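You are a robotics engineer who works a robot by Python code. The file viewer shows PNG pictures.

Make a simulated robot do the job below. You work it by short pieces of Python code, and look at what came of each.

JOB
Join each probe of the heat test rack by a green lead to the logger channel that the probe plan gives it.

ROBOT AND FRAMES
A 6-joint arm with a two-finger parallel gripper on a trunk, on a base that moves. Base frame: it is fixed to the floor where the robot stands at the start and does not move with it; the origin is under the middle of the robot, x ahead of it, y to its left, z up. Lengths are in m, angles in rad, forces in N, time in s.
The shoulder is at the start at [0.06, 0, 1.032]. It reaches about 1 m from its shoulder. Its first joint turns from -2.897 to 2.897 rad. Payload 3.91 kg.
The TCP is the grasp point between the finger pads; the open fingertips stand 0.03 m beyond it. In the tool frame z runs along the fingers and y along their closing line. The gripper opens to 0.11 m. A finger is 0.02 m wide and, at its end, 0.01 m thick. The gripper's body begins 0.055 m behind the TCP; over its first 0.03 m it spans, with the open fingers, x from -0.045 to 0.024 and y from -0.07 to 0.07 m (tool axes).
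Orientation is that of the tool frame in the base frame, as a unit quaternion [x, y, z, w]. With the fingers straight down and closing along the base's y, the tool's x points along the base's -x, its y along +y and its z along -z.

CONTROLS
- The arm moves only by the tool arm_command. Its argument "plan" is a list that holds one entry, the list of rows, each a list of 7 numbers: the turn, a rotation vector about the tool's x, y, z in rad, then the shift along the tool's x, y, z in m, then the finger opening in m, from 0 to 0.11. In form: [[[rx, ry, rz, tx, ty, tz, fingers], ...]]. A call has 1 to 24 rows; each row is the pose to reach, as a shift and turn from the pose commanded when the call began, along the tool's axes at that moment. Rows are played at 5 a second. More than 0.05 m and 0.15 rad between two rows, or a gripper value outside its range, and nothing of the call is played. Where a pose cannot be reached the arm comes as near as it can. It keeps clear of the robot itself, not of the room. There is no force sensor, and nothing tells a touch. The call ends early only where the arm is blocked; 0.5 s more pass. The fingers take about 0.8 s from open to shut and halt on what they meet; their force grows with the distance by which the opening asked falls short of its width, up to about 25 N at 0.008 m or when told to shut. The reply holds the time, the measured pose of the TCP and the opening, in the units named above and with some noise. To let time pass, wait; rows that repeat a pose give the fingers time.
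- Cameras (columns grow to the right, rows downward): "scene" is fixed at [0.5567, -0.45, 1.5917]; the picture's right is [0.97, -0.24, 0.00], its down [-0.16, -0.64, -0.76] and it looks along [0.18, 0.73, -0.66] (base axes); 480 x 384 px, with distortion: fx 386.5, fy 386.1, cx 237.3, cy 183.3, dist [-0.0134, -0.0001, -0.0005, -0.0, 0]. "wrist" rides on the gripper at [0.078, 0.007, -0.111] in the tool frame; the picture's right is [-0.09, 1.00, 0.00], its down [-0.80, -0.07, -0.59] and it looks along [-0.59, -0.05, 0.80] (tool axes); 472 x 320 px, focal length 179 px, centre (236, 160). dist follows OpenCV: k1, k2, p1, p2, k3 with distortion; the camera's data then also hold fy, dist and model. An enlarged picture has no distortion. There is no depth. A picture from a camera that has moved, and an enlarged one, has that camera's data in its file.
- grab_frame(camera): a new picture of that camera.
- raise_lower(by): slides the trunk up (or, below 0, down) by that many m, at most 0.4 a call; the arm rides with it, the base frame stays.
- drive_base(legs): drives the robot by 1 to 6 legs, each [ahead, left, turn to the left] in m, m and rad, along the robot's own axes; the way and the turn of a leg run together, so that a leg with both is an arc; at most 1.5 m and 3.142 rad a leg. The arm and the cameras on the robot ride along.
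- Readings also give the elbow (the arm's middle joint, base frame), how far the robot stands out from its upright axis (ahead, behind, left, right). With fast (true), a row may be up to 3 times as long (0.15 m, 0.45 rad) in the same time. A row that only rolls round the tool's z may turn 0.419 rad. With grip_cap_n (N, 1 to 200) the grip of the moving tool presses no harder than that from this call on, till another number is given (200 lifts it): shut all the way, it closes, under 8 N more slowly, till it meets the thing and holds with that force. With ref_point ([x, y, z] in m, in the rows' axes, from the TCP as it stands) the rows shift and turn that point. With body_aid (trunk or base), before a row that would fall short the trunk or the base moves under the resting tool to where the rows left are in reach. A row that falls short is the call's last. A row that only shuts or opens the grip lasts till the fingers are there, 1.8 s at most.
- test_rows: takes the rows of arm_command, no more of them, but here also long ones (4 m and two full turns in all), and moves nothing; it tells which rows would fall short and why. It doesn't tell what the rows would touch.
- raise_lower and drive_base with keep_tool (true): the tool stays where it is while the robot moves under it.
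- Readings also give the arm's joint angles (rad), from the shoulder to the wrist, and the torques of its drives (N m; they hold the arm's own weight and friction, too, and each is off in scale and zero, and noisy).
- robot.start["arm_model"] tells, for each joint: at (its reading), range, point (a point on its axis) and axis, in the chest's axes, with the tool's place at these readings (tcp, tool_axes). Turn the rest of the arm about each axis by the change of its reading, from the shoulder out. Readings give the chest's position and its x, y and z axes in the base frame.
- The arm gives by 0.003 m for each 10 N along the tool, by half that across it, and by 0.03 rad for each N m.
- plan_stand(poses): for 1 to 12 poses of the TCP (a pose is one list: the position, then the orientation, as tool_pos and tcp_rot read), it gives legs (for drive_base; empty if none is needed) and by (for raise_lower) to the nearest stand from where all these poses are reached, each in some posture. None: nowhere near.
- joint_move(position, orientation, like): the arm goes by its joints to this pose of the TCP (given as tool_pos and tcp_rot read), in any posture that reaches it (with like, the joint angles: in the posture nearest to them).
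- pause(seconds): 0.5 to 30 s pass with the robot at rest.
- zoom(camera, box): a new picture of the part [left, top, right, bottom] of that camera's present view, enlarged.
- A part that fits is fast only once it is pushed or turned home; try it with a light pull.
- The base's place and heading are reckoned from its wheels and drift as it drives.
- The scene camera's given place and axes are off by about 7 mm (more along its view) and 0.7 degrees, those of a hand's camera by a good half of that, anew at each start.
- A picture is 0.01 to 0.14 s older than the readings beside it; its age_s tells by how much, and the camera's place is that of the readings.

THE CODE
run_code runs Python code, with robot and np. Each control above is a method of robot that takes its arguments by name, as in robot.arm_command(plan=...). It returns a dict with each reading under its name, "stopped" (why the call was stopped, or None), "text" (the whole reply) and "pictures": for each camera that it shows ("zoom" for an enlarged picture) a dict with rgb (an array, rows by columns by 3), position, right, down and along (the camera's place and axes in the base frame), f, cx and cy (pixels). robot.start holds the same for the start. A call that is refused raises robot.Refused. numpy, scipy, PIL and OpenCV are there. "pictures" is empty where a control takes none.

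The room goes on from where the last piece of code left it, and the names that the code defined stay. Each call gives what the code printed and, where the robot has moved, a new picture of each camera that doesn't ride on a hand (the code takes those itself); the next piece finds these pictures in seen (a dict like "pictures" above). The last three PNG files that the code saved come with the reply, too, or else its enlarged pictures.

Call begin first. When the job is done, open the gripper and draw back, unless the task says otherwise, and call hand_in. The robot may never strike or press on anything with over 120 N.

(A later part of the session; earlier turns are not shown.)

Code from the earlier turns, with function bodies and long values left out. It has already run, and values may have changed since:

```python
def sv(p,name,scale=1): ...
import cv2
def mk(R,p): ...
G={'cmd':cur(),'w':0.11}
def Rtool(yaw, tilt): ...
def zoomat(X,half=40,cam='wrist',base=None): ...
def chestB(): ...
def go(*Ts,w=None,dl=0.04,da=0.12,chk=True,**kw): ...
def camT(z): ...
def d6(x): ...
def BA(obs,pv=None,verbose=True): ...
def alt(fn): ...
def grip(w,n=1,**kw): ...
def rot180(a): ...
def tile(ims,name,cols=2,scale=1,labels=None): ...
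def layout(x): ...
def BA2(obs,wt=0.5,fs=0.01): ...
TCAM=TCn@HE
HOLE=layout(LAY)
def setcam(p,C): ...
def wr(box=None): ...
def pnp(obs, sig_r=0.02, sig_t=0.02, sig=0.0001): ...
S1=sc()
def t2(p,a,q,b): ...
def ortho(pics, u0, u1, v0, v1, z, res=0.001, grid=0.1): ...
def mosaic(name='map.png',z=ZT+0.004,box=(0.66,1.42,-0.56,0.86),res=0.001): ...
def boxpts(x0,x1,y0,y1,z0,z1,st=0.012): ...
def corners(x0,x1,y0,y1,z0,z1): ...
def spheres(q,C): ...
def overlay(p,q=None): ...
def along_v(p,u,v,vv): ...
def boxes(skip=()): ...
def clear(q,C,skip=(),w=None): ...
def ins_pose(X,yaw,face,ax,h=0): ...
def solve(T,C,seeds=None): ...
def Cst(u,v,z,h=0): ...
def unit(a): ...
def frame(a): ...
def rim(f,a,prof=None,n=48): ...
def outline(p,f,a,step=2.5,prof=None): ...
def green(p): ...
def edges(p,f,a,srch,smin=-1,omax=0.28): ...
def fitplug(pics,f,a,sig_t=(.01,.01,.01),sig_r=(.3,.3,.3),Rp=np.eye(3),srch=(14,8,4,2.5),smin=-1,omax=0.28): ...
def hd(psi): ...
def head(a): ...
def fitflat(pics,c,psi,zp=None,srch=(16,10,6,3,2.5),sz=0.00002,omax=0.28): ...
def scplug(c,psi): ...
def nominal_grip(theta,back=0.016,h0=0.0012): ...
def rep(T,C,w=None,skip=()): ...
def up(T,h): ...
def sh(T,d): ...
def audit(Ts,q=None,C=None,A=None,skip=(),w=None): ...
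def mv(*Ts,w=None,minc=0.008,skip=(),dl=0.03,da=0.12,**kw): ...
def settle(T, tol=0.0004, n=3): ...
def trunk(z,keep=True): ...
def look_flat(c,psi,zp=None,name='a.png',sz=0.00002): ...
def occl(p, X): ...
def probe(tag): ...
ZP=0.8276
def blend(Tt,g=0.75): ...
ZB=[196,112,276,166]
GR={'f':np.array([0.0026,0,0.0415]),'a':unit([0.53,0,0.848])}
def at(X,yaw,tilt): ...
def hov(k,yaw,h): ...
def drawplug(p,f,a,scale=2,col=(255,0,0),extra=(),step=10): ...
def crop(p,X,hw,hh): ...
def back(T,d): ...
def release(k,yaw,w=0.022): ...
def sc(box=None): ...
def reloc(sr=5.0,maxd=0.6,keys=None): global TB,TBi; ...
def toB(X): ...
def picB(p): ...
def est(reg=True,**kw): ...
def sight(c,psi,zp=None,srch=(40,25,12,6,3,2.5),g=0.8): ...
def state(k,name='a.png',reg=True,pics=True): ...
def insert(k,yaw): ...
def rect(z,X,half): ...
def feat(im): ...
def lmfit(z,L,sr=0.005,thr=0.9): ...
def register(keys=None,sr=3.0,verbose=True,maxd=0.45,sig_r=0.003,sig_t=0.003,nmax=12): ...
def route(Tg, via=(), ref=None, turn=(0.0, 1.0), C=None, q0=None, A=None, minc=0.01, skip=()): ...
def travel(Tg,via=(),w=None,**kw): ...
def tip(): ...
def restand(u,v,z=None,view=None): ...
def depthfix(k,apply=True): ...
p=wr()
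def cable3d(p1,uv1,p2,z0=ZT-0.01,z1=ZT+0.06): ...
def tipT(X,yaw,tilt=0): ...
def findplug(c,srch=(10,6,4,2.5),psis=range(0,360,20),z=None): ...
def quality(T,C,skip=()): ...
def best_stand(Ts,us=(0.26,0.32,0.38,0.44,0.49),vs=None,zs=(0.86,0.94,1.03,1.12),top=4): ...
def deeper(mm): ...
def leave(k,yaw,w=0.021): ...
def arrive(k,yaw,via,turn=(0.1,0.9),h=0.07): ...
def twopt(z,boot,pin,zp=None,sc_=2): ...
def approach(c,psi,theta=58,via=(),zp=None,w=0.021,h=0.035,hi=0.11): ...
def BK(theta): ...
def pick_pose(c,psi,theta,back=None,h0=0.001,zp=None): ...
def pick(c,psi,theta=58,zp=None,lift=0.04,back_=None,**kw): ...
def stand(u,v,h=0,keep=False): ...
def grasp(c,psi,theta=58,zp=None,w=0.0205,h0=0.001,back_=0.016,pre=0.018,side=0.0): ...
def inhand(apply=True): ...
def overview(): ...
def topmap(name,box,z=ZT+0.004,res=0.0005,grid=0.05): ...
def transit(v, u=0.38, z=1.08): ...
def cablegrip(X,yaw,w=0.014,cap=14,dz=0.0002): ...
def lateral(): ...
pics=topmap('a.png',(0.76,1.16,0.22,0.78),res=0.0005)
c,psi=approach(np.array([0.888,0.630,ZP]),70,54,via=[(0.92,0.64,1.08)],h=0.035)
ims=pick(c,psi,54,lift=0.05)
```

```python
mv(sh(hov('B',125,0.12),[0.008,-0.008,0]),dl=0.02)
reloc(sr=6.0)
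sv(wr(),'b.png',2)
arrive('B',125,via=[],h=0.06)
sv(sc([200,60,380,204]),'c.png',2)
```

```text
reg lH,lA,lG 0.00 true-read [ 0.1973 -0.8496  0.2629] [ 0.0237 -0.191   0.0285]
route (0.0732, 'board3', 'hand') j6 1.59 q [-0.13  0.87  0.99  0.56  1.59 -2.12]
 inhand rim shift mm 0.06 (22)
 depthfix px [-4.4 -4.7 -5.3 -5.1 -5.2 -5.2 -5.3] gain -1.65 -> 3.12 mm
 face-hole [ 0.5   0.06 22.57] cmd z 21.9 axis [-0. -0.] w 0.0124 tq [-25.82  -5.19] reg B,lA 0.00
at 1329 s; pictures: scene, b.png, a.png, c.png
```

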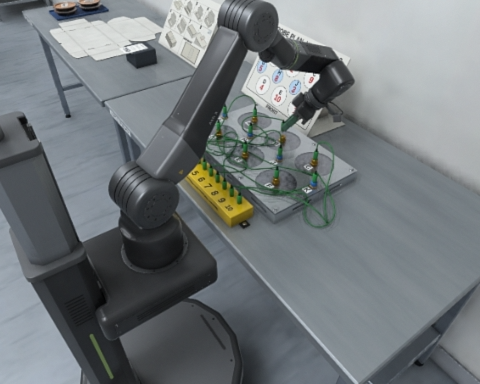

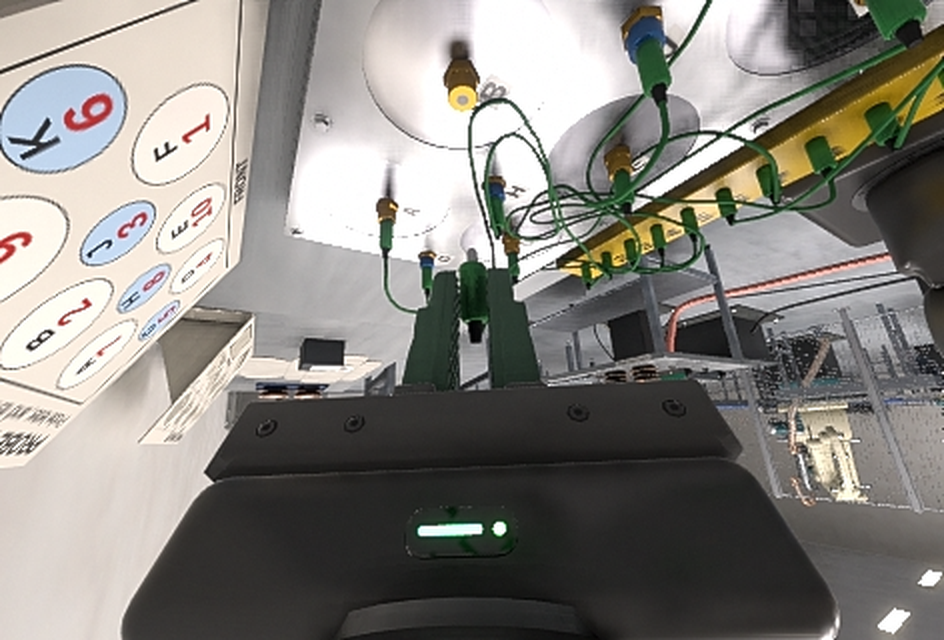

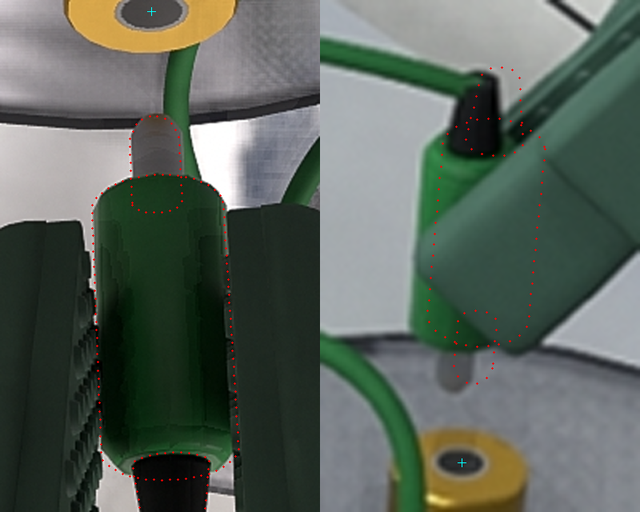

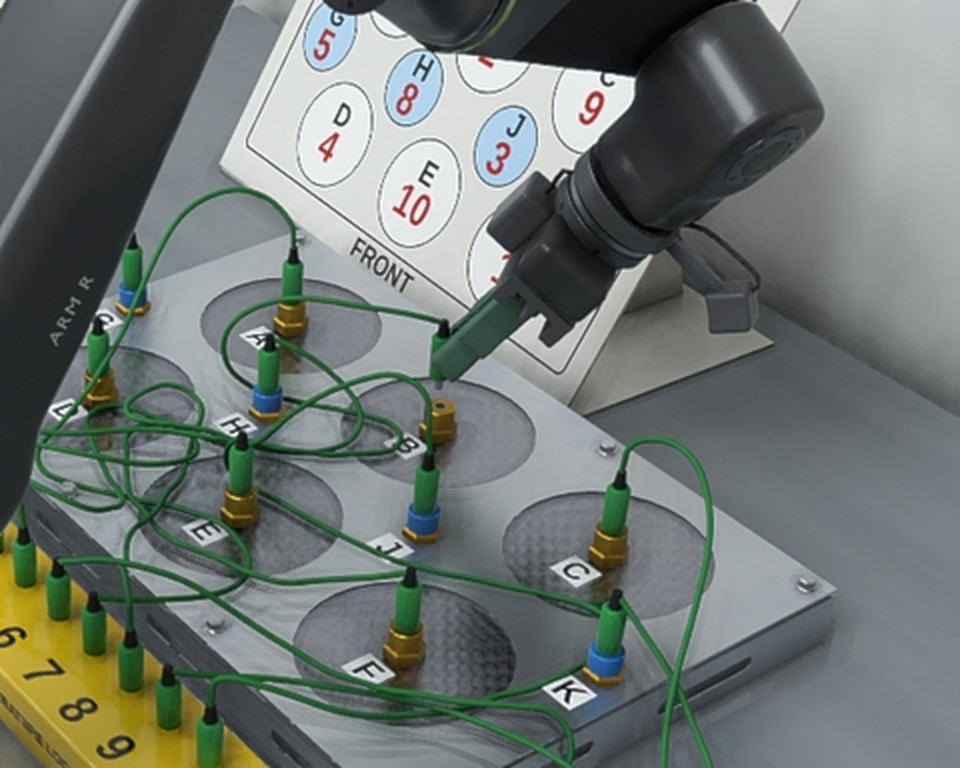

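```python
deeper(2.6)
Tt,i0,d=state('B',None,pics=False);blend(Tt,0.85)
go(hov('B',125,0.0135),dl=0.01)
Tt,i1,d=state('B',None);depthfix('B',False);tile(i1,'a.png',scale=1.2)
```

```text
face-hole [-0.87  2.   21.43] cmd z 20.8 axis [-0. -0.] w 0.0124 tq [-25.82  -5.19] reg B,lA 0.00
 face-hole [ 0.96  1.42 13.41] cmd z 13.5 axis [0. 0.] w 0.0124 tq [-25.8   -5.59] reg B,lA 0.00
 depthfix px [0.9 0.3 0.5 0.4 0.4 0.3 0.2] gain -1.64 -> -0.23 mm
at 1330 s; pictures: scene, a.png
```

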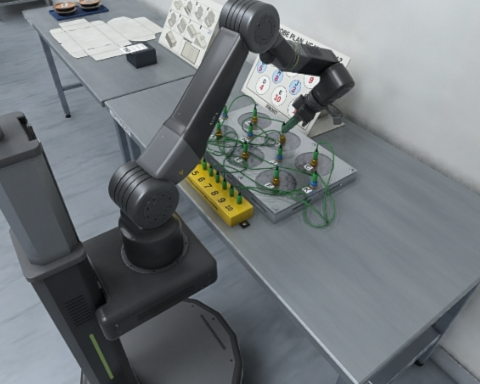

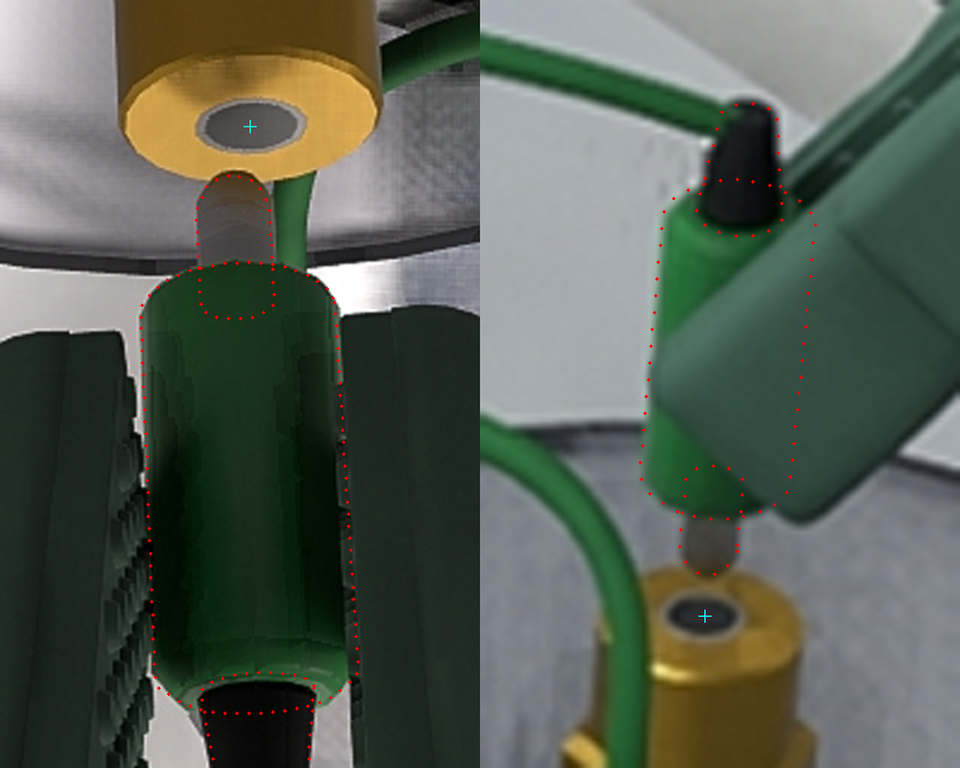

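```python
d=insert('B',125);print(d)
```

```text
inhand rim shift mm 0.04 (22)
 face-hole [ 0.95  1.46 13.35] cmd z 13.5 axis [0. 0.] w 0.0124 tq [-25.8   -5.59] reg B,lA 0.00
 face-hole [ 0.8   0.62 12.93] cmd z 13.0 axis [-0.001 -0.001] w 0.0124 tq [-25.22  -5.74] reg B,lA 0.00
 face-hole [-0.16  0.31 11.82] cmd z 13.0 axis [-0. -0.] w 0.0124 tq [-26.08  -5.25] reg lA 0.00
 face-hole [0.07 0.17 5.58] cmd z 4.5 axis [0.003 0.002] w 0.0124 tq [-22.59  -5.08] reg 
 inhand rim shift mm -0.21 (26)
 face-hole [ 0.05  0.25 -2.57] cmd z -5.5 axis [0.001 0.002] w 0.0124 tq [-18.39  -3.6 ] reg 
 face-hole [-0.14  0.17 -0.42] cmd z 0.8 axis [0.008 0.001] w 0.0124 tq [-25.76  -4.27] reg 
 face-hole [-0.19  0.32 -2.14] cmd z -5.0 axis [0.005 0.005] w 0.0124 tq [-17.91  -2.31] reg 
 inhand rim shift mm -0.23 (27)
[-0.1943  0.3164 -2.1438]
at 1335 s; pictures: scene, a.png
```

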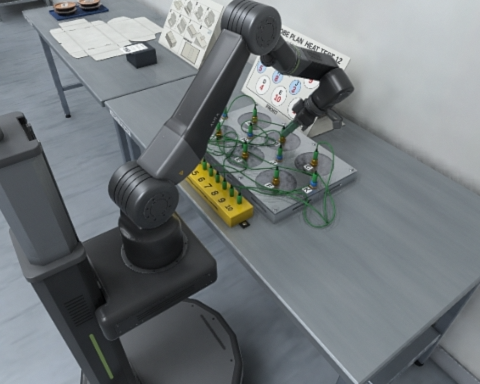

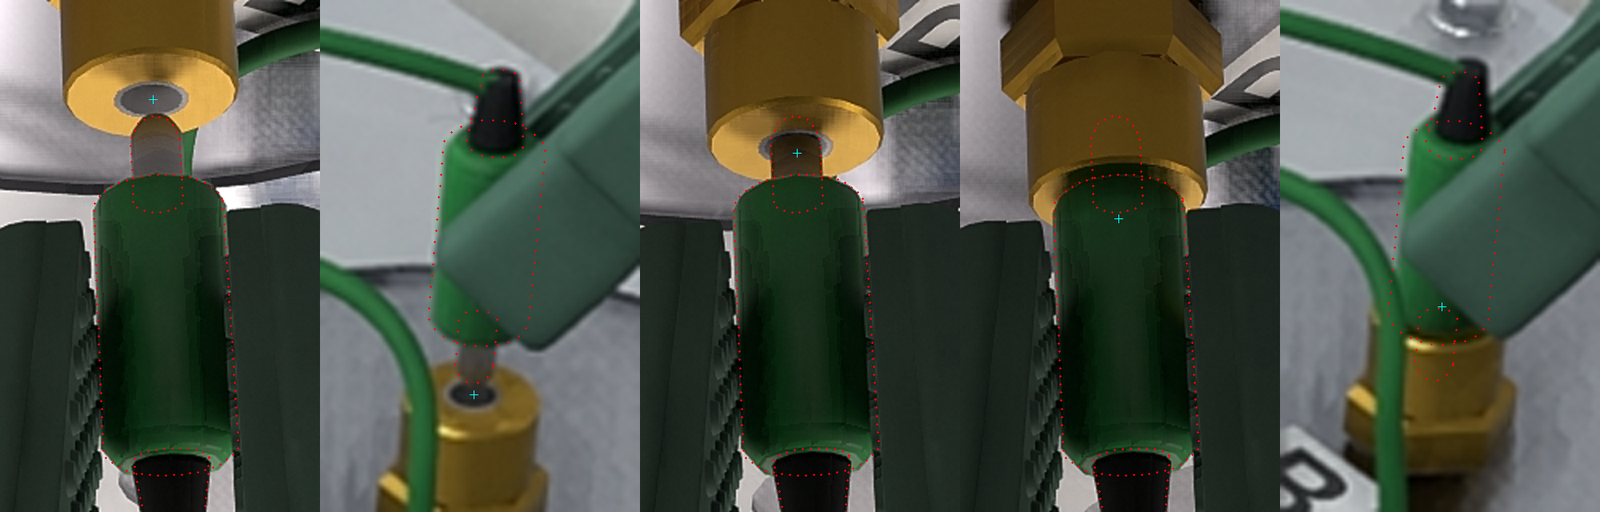

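```python
go(hov('B',125,0.0016),dl=0.003)
Tt,i1,d=state('B',None,reg=False)
go(hov('B',125,-0.005),dl=0.003)
Tt,i2,d=state('B',None,reg=False)
release('B',125,0.021)
z0=zoomat(HOLE['B']+[0,0,0.012],half=25)
tile(i1+i2,'a.png',cols=4);sv(z0,'b.png',1.5)
```

```text
face-hole [-0.42  0.11 -0.44] cmd z 1.6 axis [ 0.006 -0.002] w 0.0124 tq [-29.51  -6.19] reg 
 face-hole [-0.11  0.16 -2.17] cmd z -5.0 axis [0.005 0.002] w 0.0124 tq [-20.56  -3.17] reg
at 1340 s; pictures: scene, a.png, b.png
```

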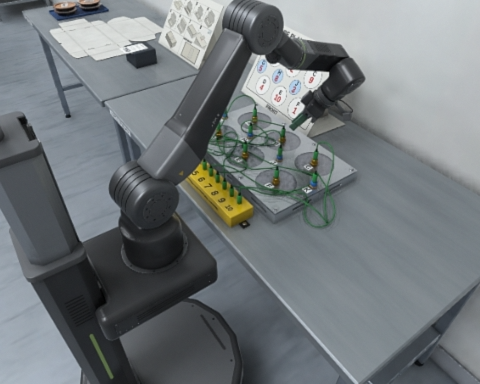

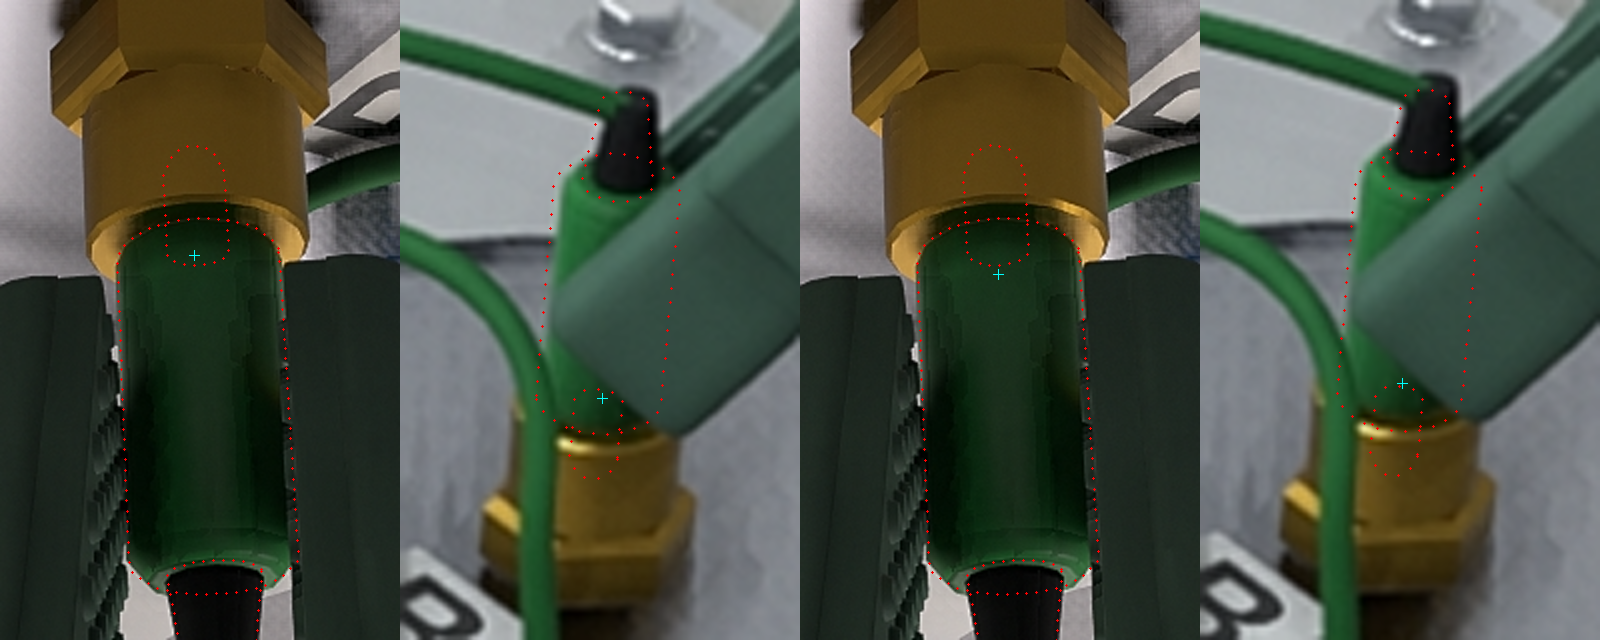

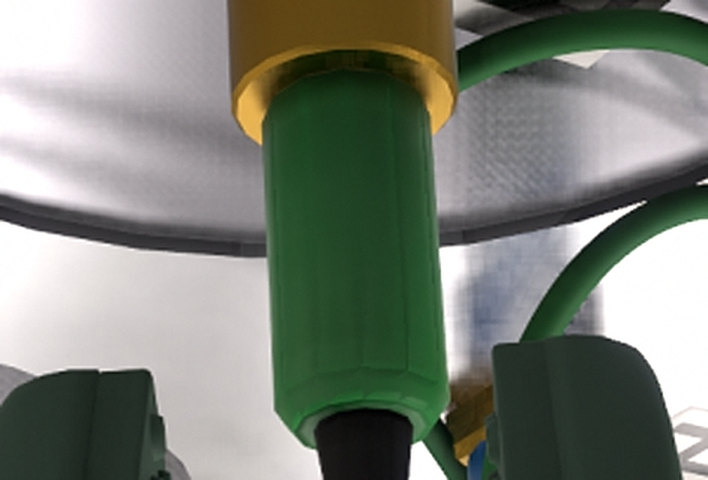

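```python
mv(sh(G['cmd'],[0,-0.02,0.16]),dl=0.025)
trunk(1.08)
travel(mk(Rtool(0,0),[0.98,0.12,1.22]),w=0.11)
stand(0.38,0.12,keep=True)
stand(0.36,0.38,keep=True)
travel(mk(Rtool(0,-10),[0.96,0.17,1.20]))
reloc(sr=8.0)
ims=[];keys=list(HOLE)
for k in keys:
    s=zoomat(HOLE[k]+[0,0,0.015],half=40,cam='scene',base=S1)
    im=drawplug(crop(s,HOLE[k]+[0,0,0.015],40,64),HOLE[k],np.array([0,0,-1.]),5,step=14)
    ims.append(cv2.resize(im,(240,384),interpolation=cv2.INTER_AREA))
tile(ims[:10],'a.png',cols=5,labels=keys[:10]);tile(ims[10:],'b.png',cols=5,labels=keys[10:])
sv(sc([150,70,370,246]),'c.png',2.5)
```

```text
route (0.1205, 'board5', 'hand') j6 1.49 q [-0.37  0.3   1.35  0.    1.49  0.38]
chest [0.3834 0.1179 1.08  ]
chest [0.3593 0.377  1.0789]
route (0.3239, 'board5', 'hand') j6 1.73 q [ 0.24  0.73  0.8  -0.04  1.78 -0.24]
reg lH,lD,lF,d9,d10,lA,lC,lG,lK 0.01 true-read [-2.3037 10.7892  1.6145] [-0.0538 -0.0182  0.0855]
at 1359 s; pictures: scene, a.png, b.png, c.png
```

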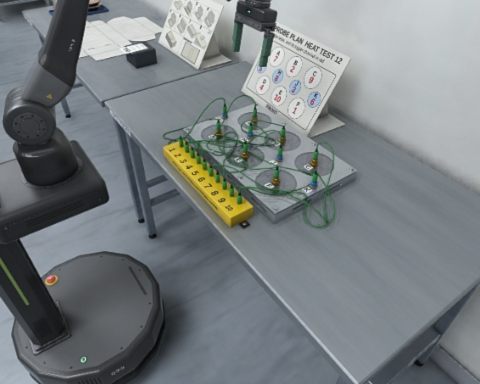

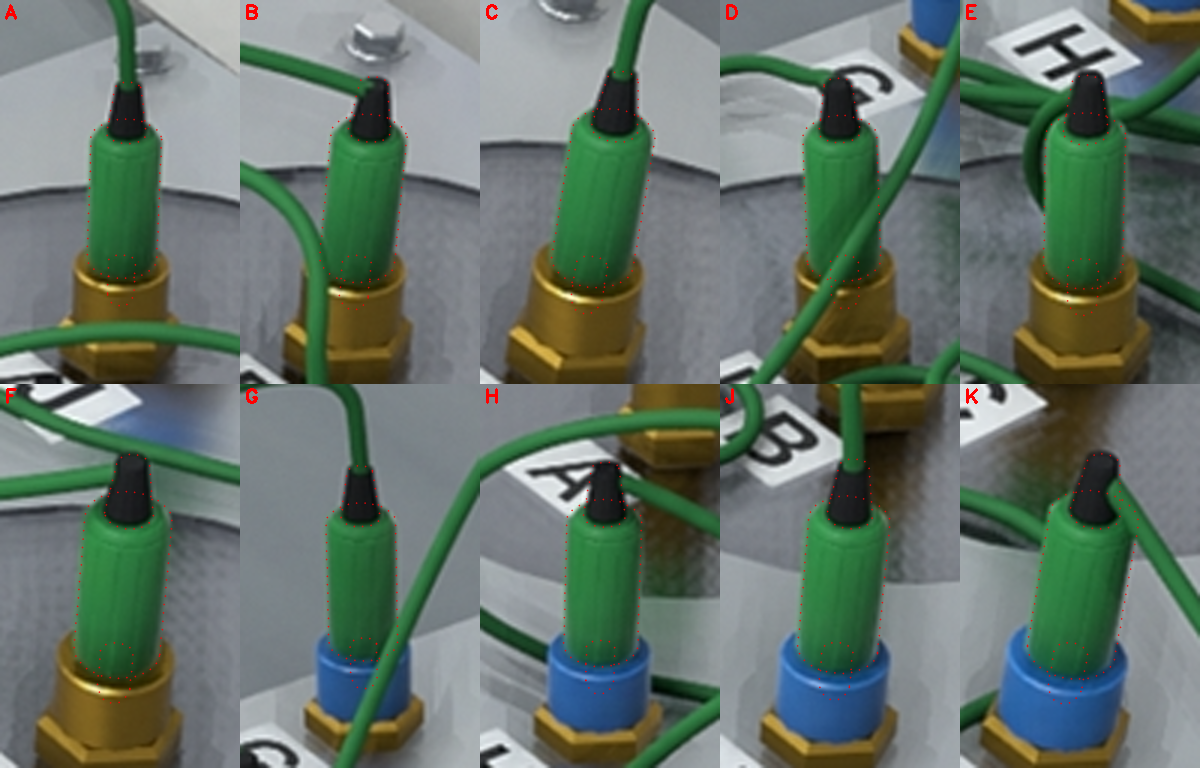

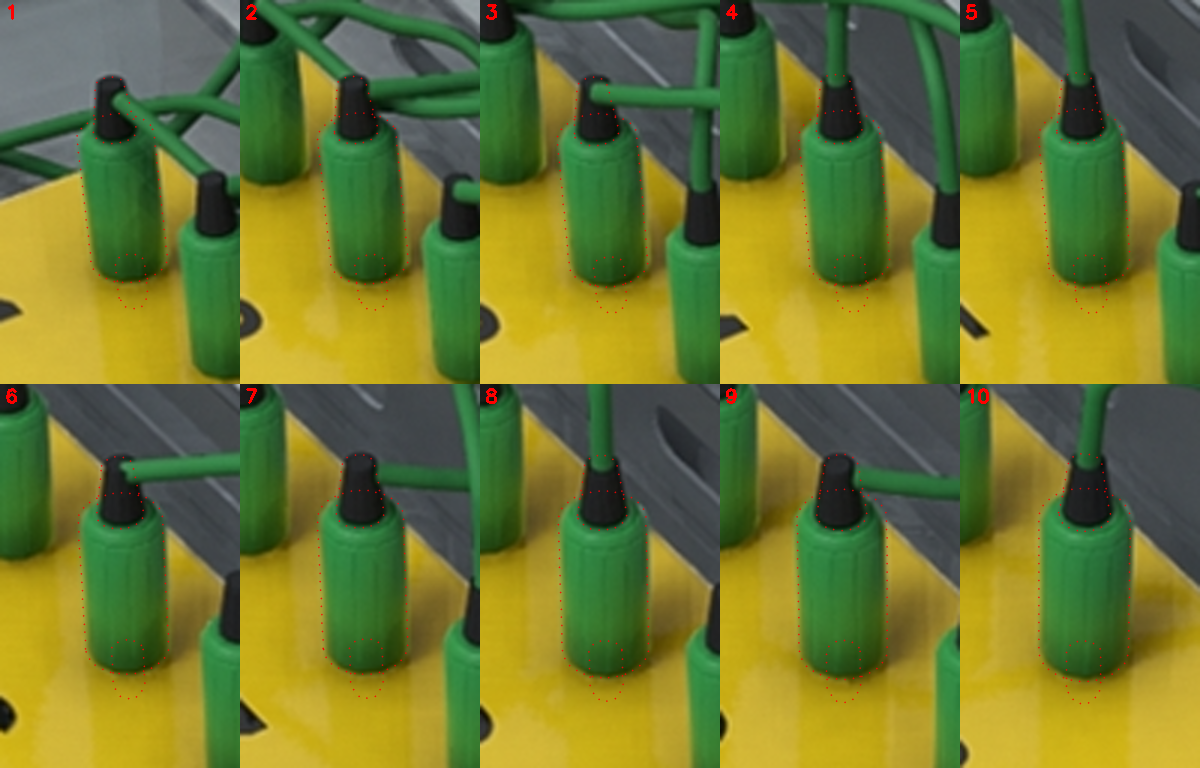

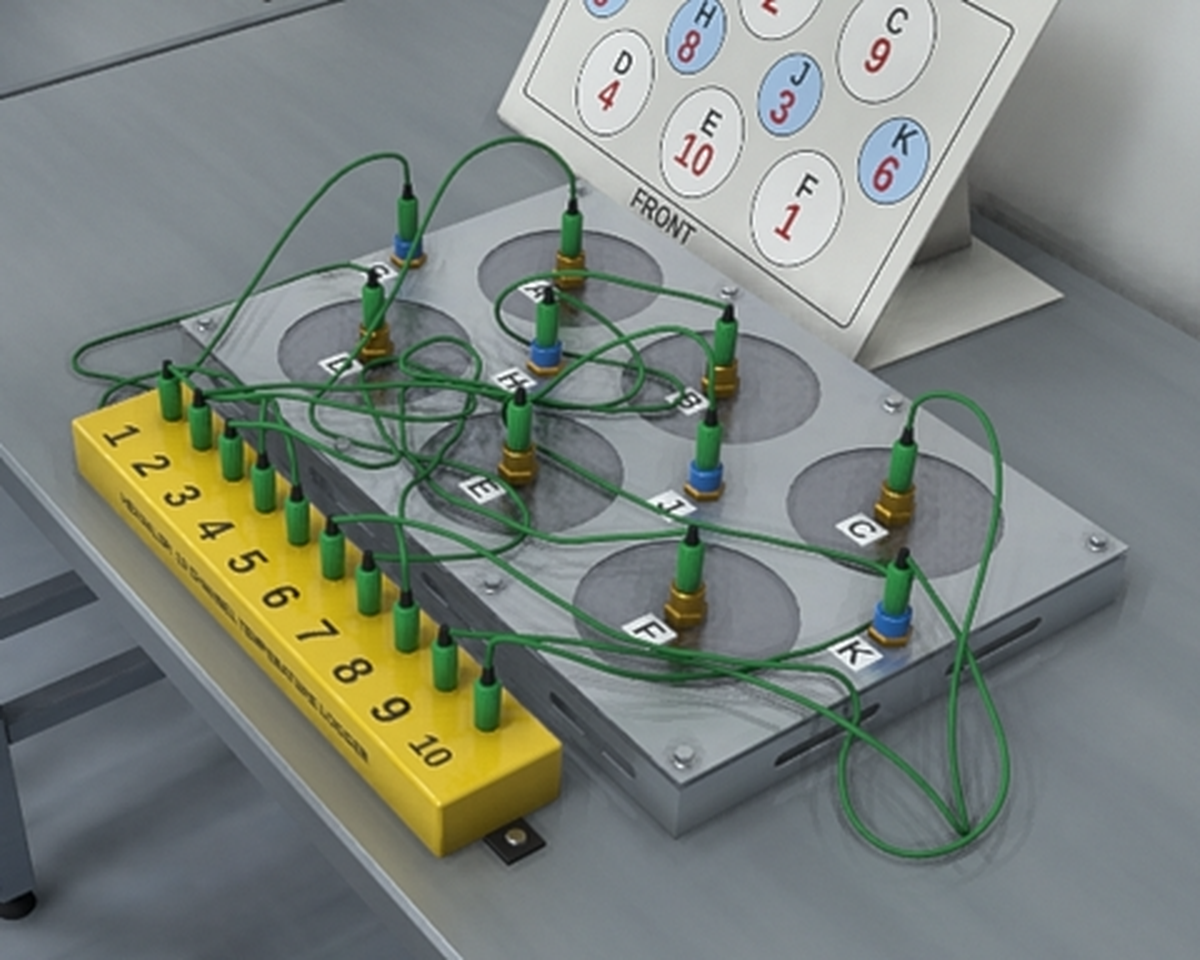

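```python
travel(mk(Rtool(0,-25),[0.99,0.17,1.20]))
Tt=est();p=setcam(wr(),Tt@TCAM);pics=[p]
for x in range(90,400,100):
    for y in (0,65,120):
        pics.append(setcam(wr([x,y,x+110,y+75]),Tt@TCAM))
sv({'rgb':ortho(pics,0.74,1.16,-0.22,0.54,0.885,0.00052,0.5)},'a.png')
sv(p,'b.png',2)
travel(mk(Rtool(0,0),[0.78,0.40,1.22]))
sv(sc([235,15,365,140]),'c.png',2)
```

```text
Traceback (most recent call last):
  File "code197", line 1, in <module>
    travel(mk(Rtool(0,-25),[0.99,0.17,1.20]))
    ~~~~~~^^^^^^^^^^^^^^^^^^^^^^^^^^^^^^^^^^^
  File "code45", line 29, in travel
    Ts,a=route(Tg,via,**kw);print('route',a['clear'],'j6',a['j6'],'q',a['q'])
         ~~~~~^^^^^^^^^^^^^
  File "code45", line 26, in route
    if best is None: raise RuntimeError('no route %s'%why)
                     ^^^^^^^^^^^^^^^^^^^^^^^^^^^^^^^^^^^^^
RuntimeError: no route []
at 1359 s; pictures: none, as the robot has not moved
```

```python
travel(mk(Rtool(0,-20),[0.98,0.19,1.16]))
Tt=est();p=setcam(wr(),Tt@TCAM);pics=[p]
for x in range(50,360,100):
    for y in (0,65,120):
        pics.append(setcam(wr([x,y,x+110,y+75]),Tt@TCAM))
sv({'rgb':ortho(pics,0.74,1.16,-0.22,0.54,0.885,0.00052,0.5)},'a.png')
sv(p,'b.png',2)
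travel(mk(Rtool(0,0),[0.78,0.40,1.22]))
sv(sc([235,15,365,140]),'c.png',2)
```

```text
route (0.2771, 'board5', 'hand') j6 1.82 q [ 0.21  0.88  0.67 -0.07  1.93 -0.22]
route (0.2893, 'plugH', 'hand') j6 1.47 q [-0.21  0.13  1.55 -0.    1.47  0.21]
at 1363 s; pictures: scene, a.png, b.png, c.png
```

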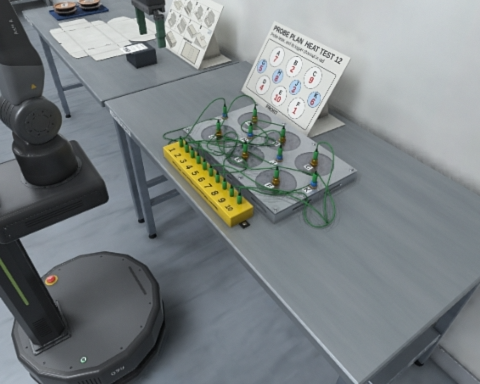

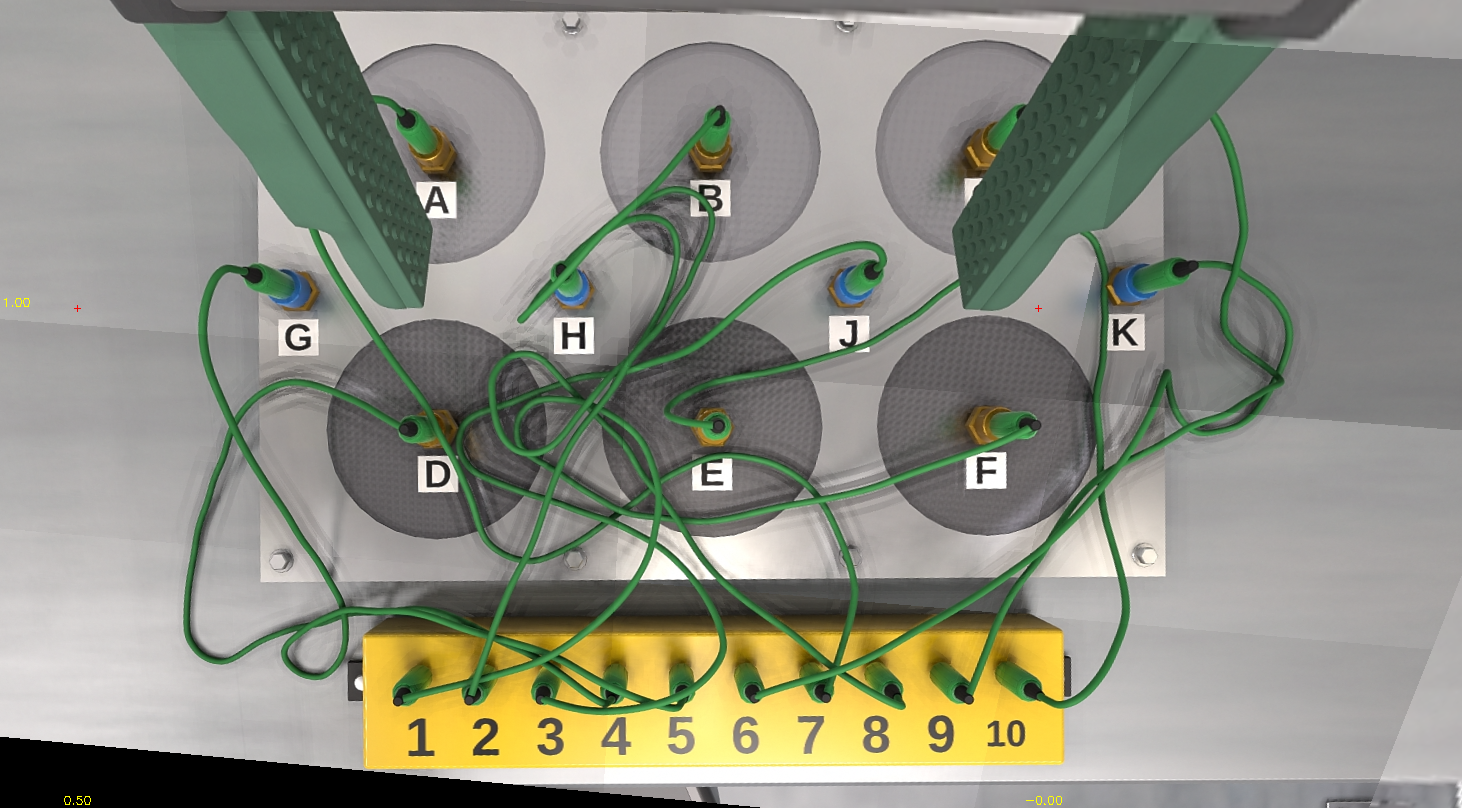

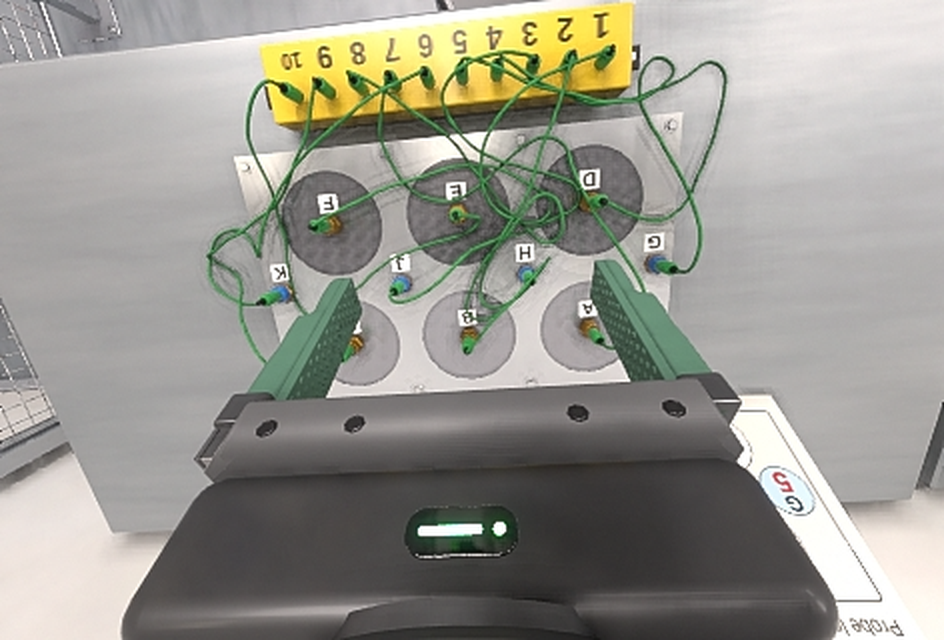

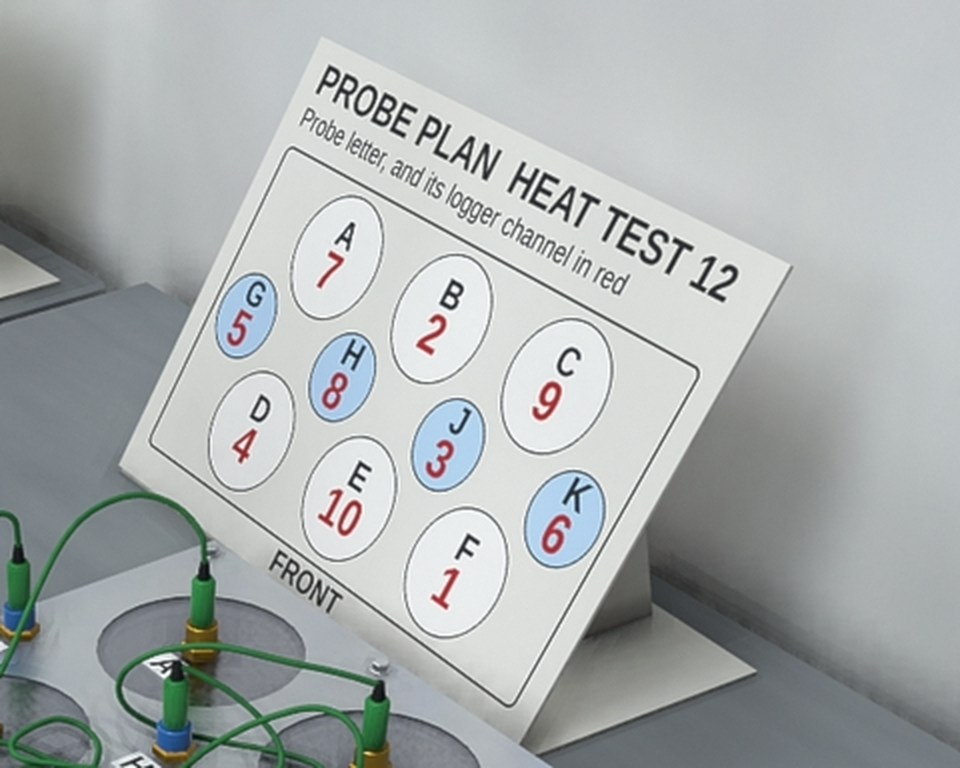

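```python
stand(0.24,chestB()[1,3])
r=robot.pause(seconds=3.0);print(r['width'],r['stopped'])
sv(sc([150,70,370,246]),'a.png',2)
```

```text
chest [0.2463 0.3875 1.0785]
0.11 None
at 1368 s; pictures: scene, a.png
```

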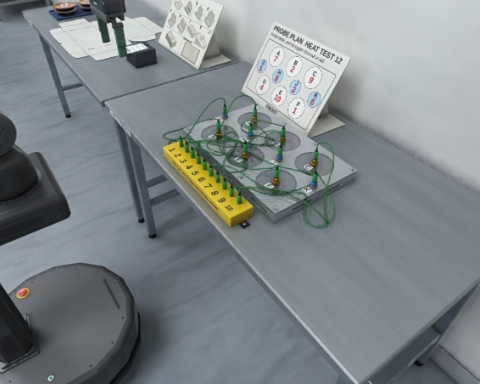

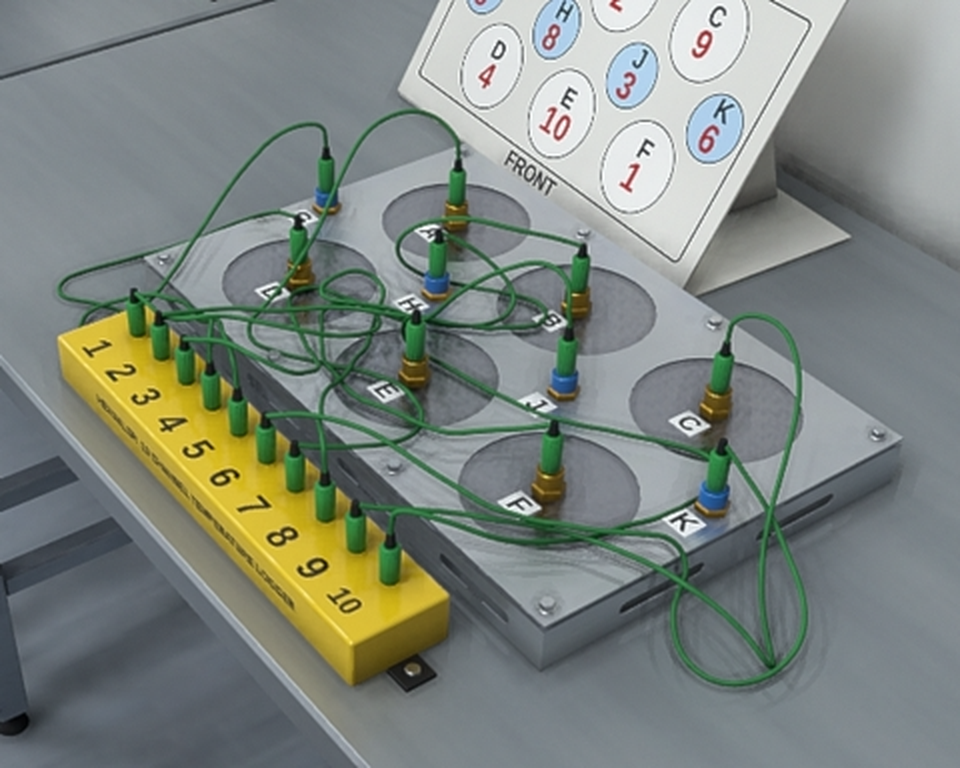

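Request:
hand_in()

```text
Handed in.
```

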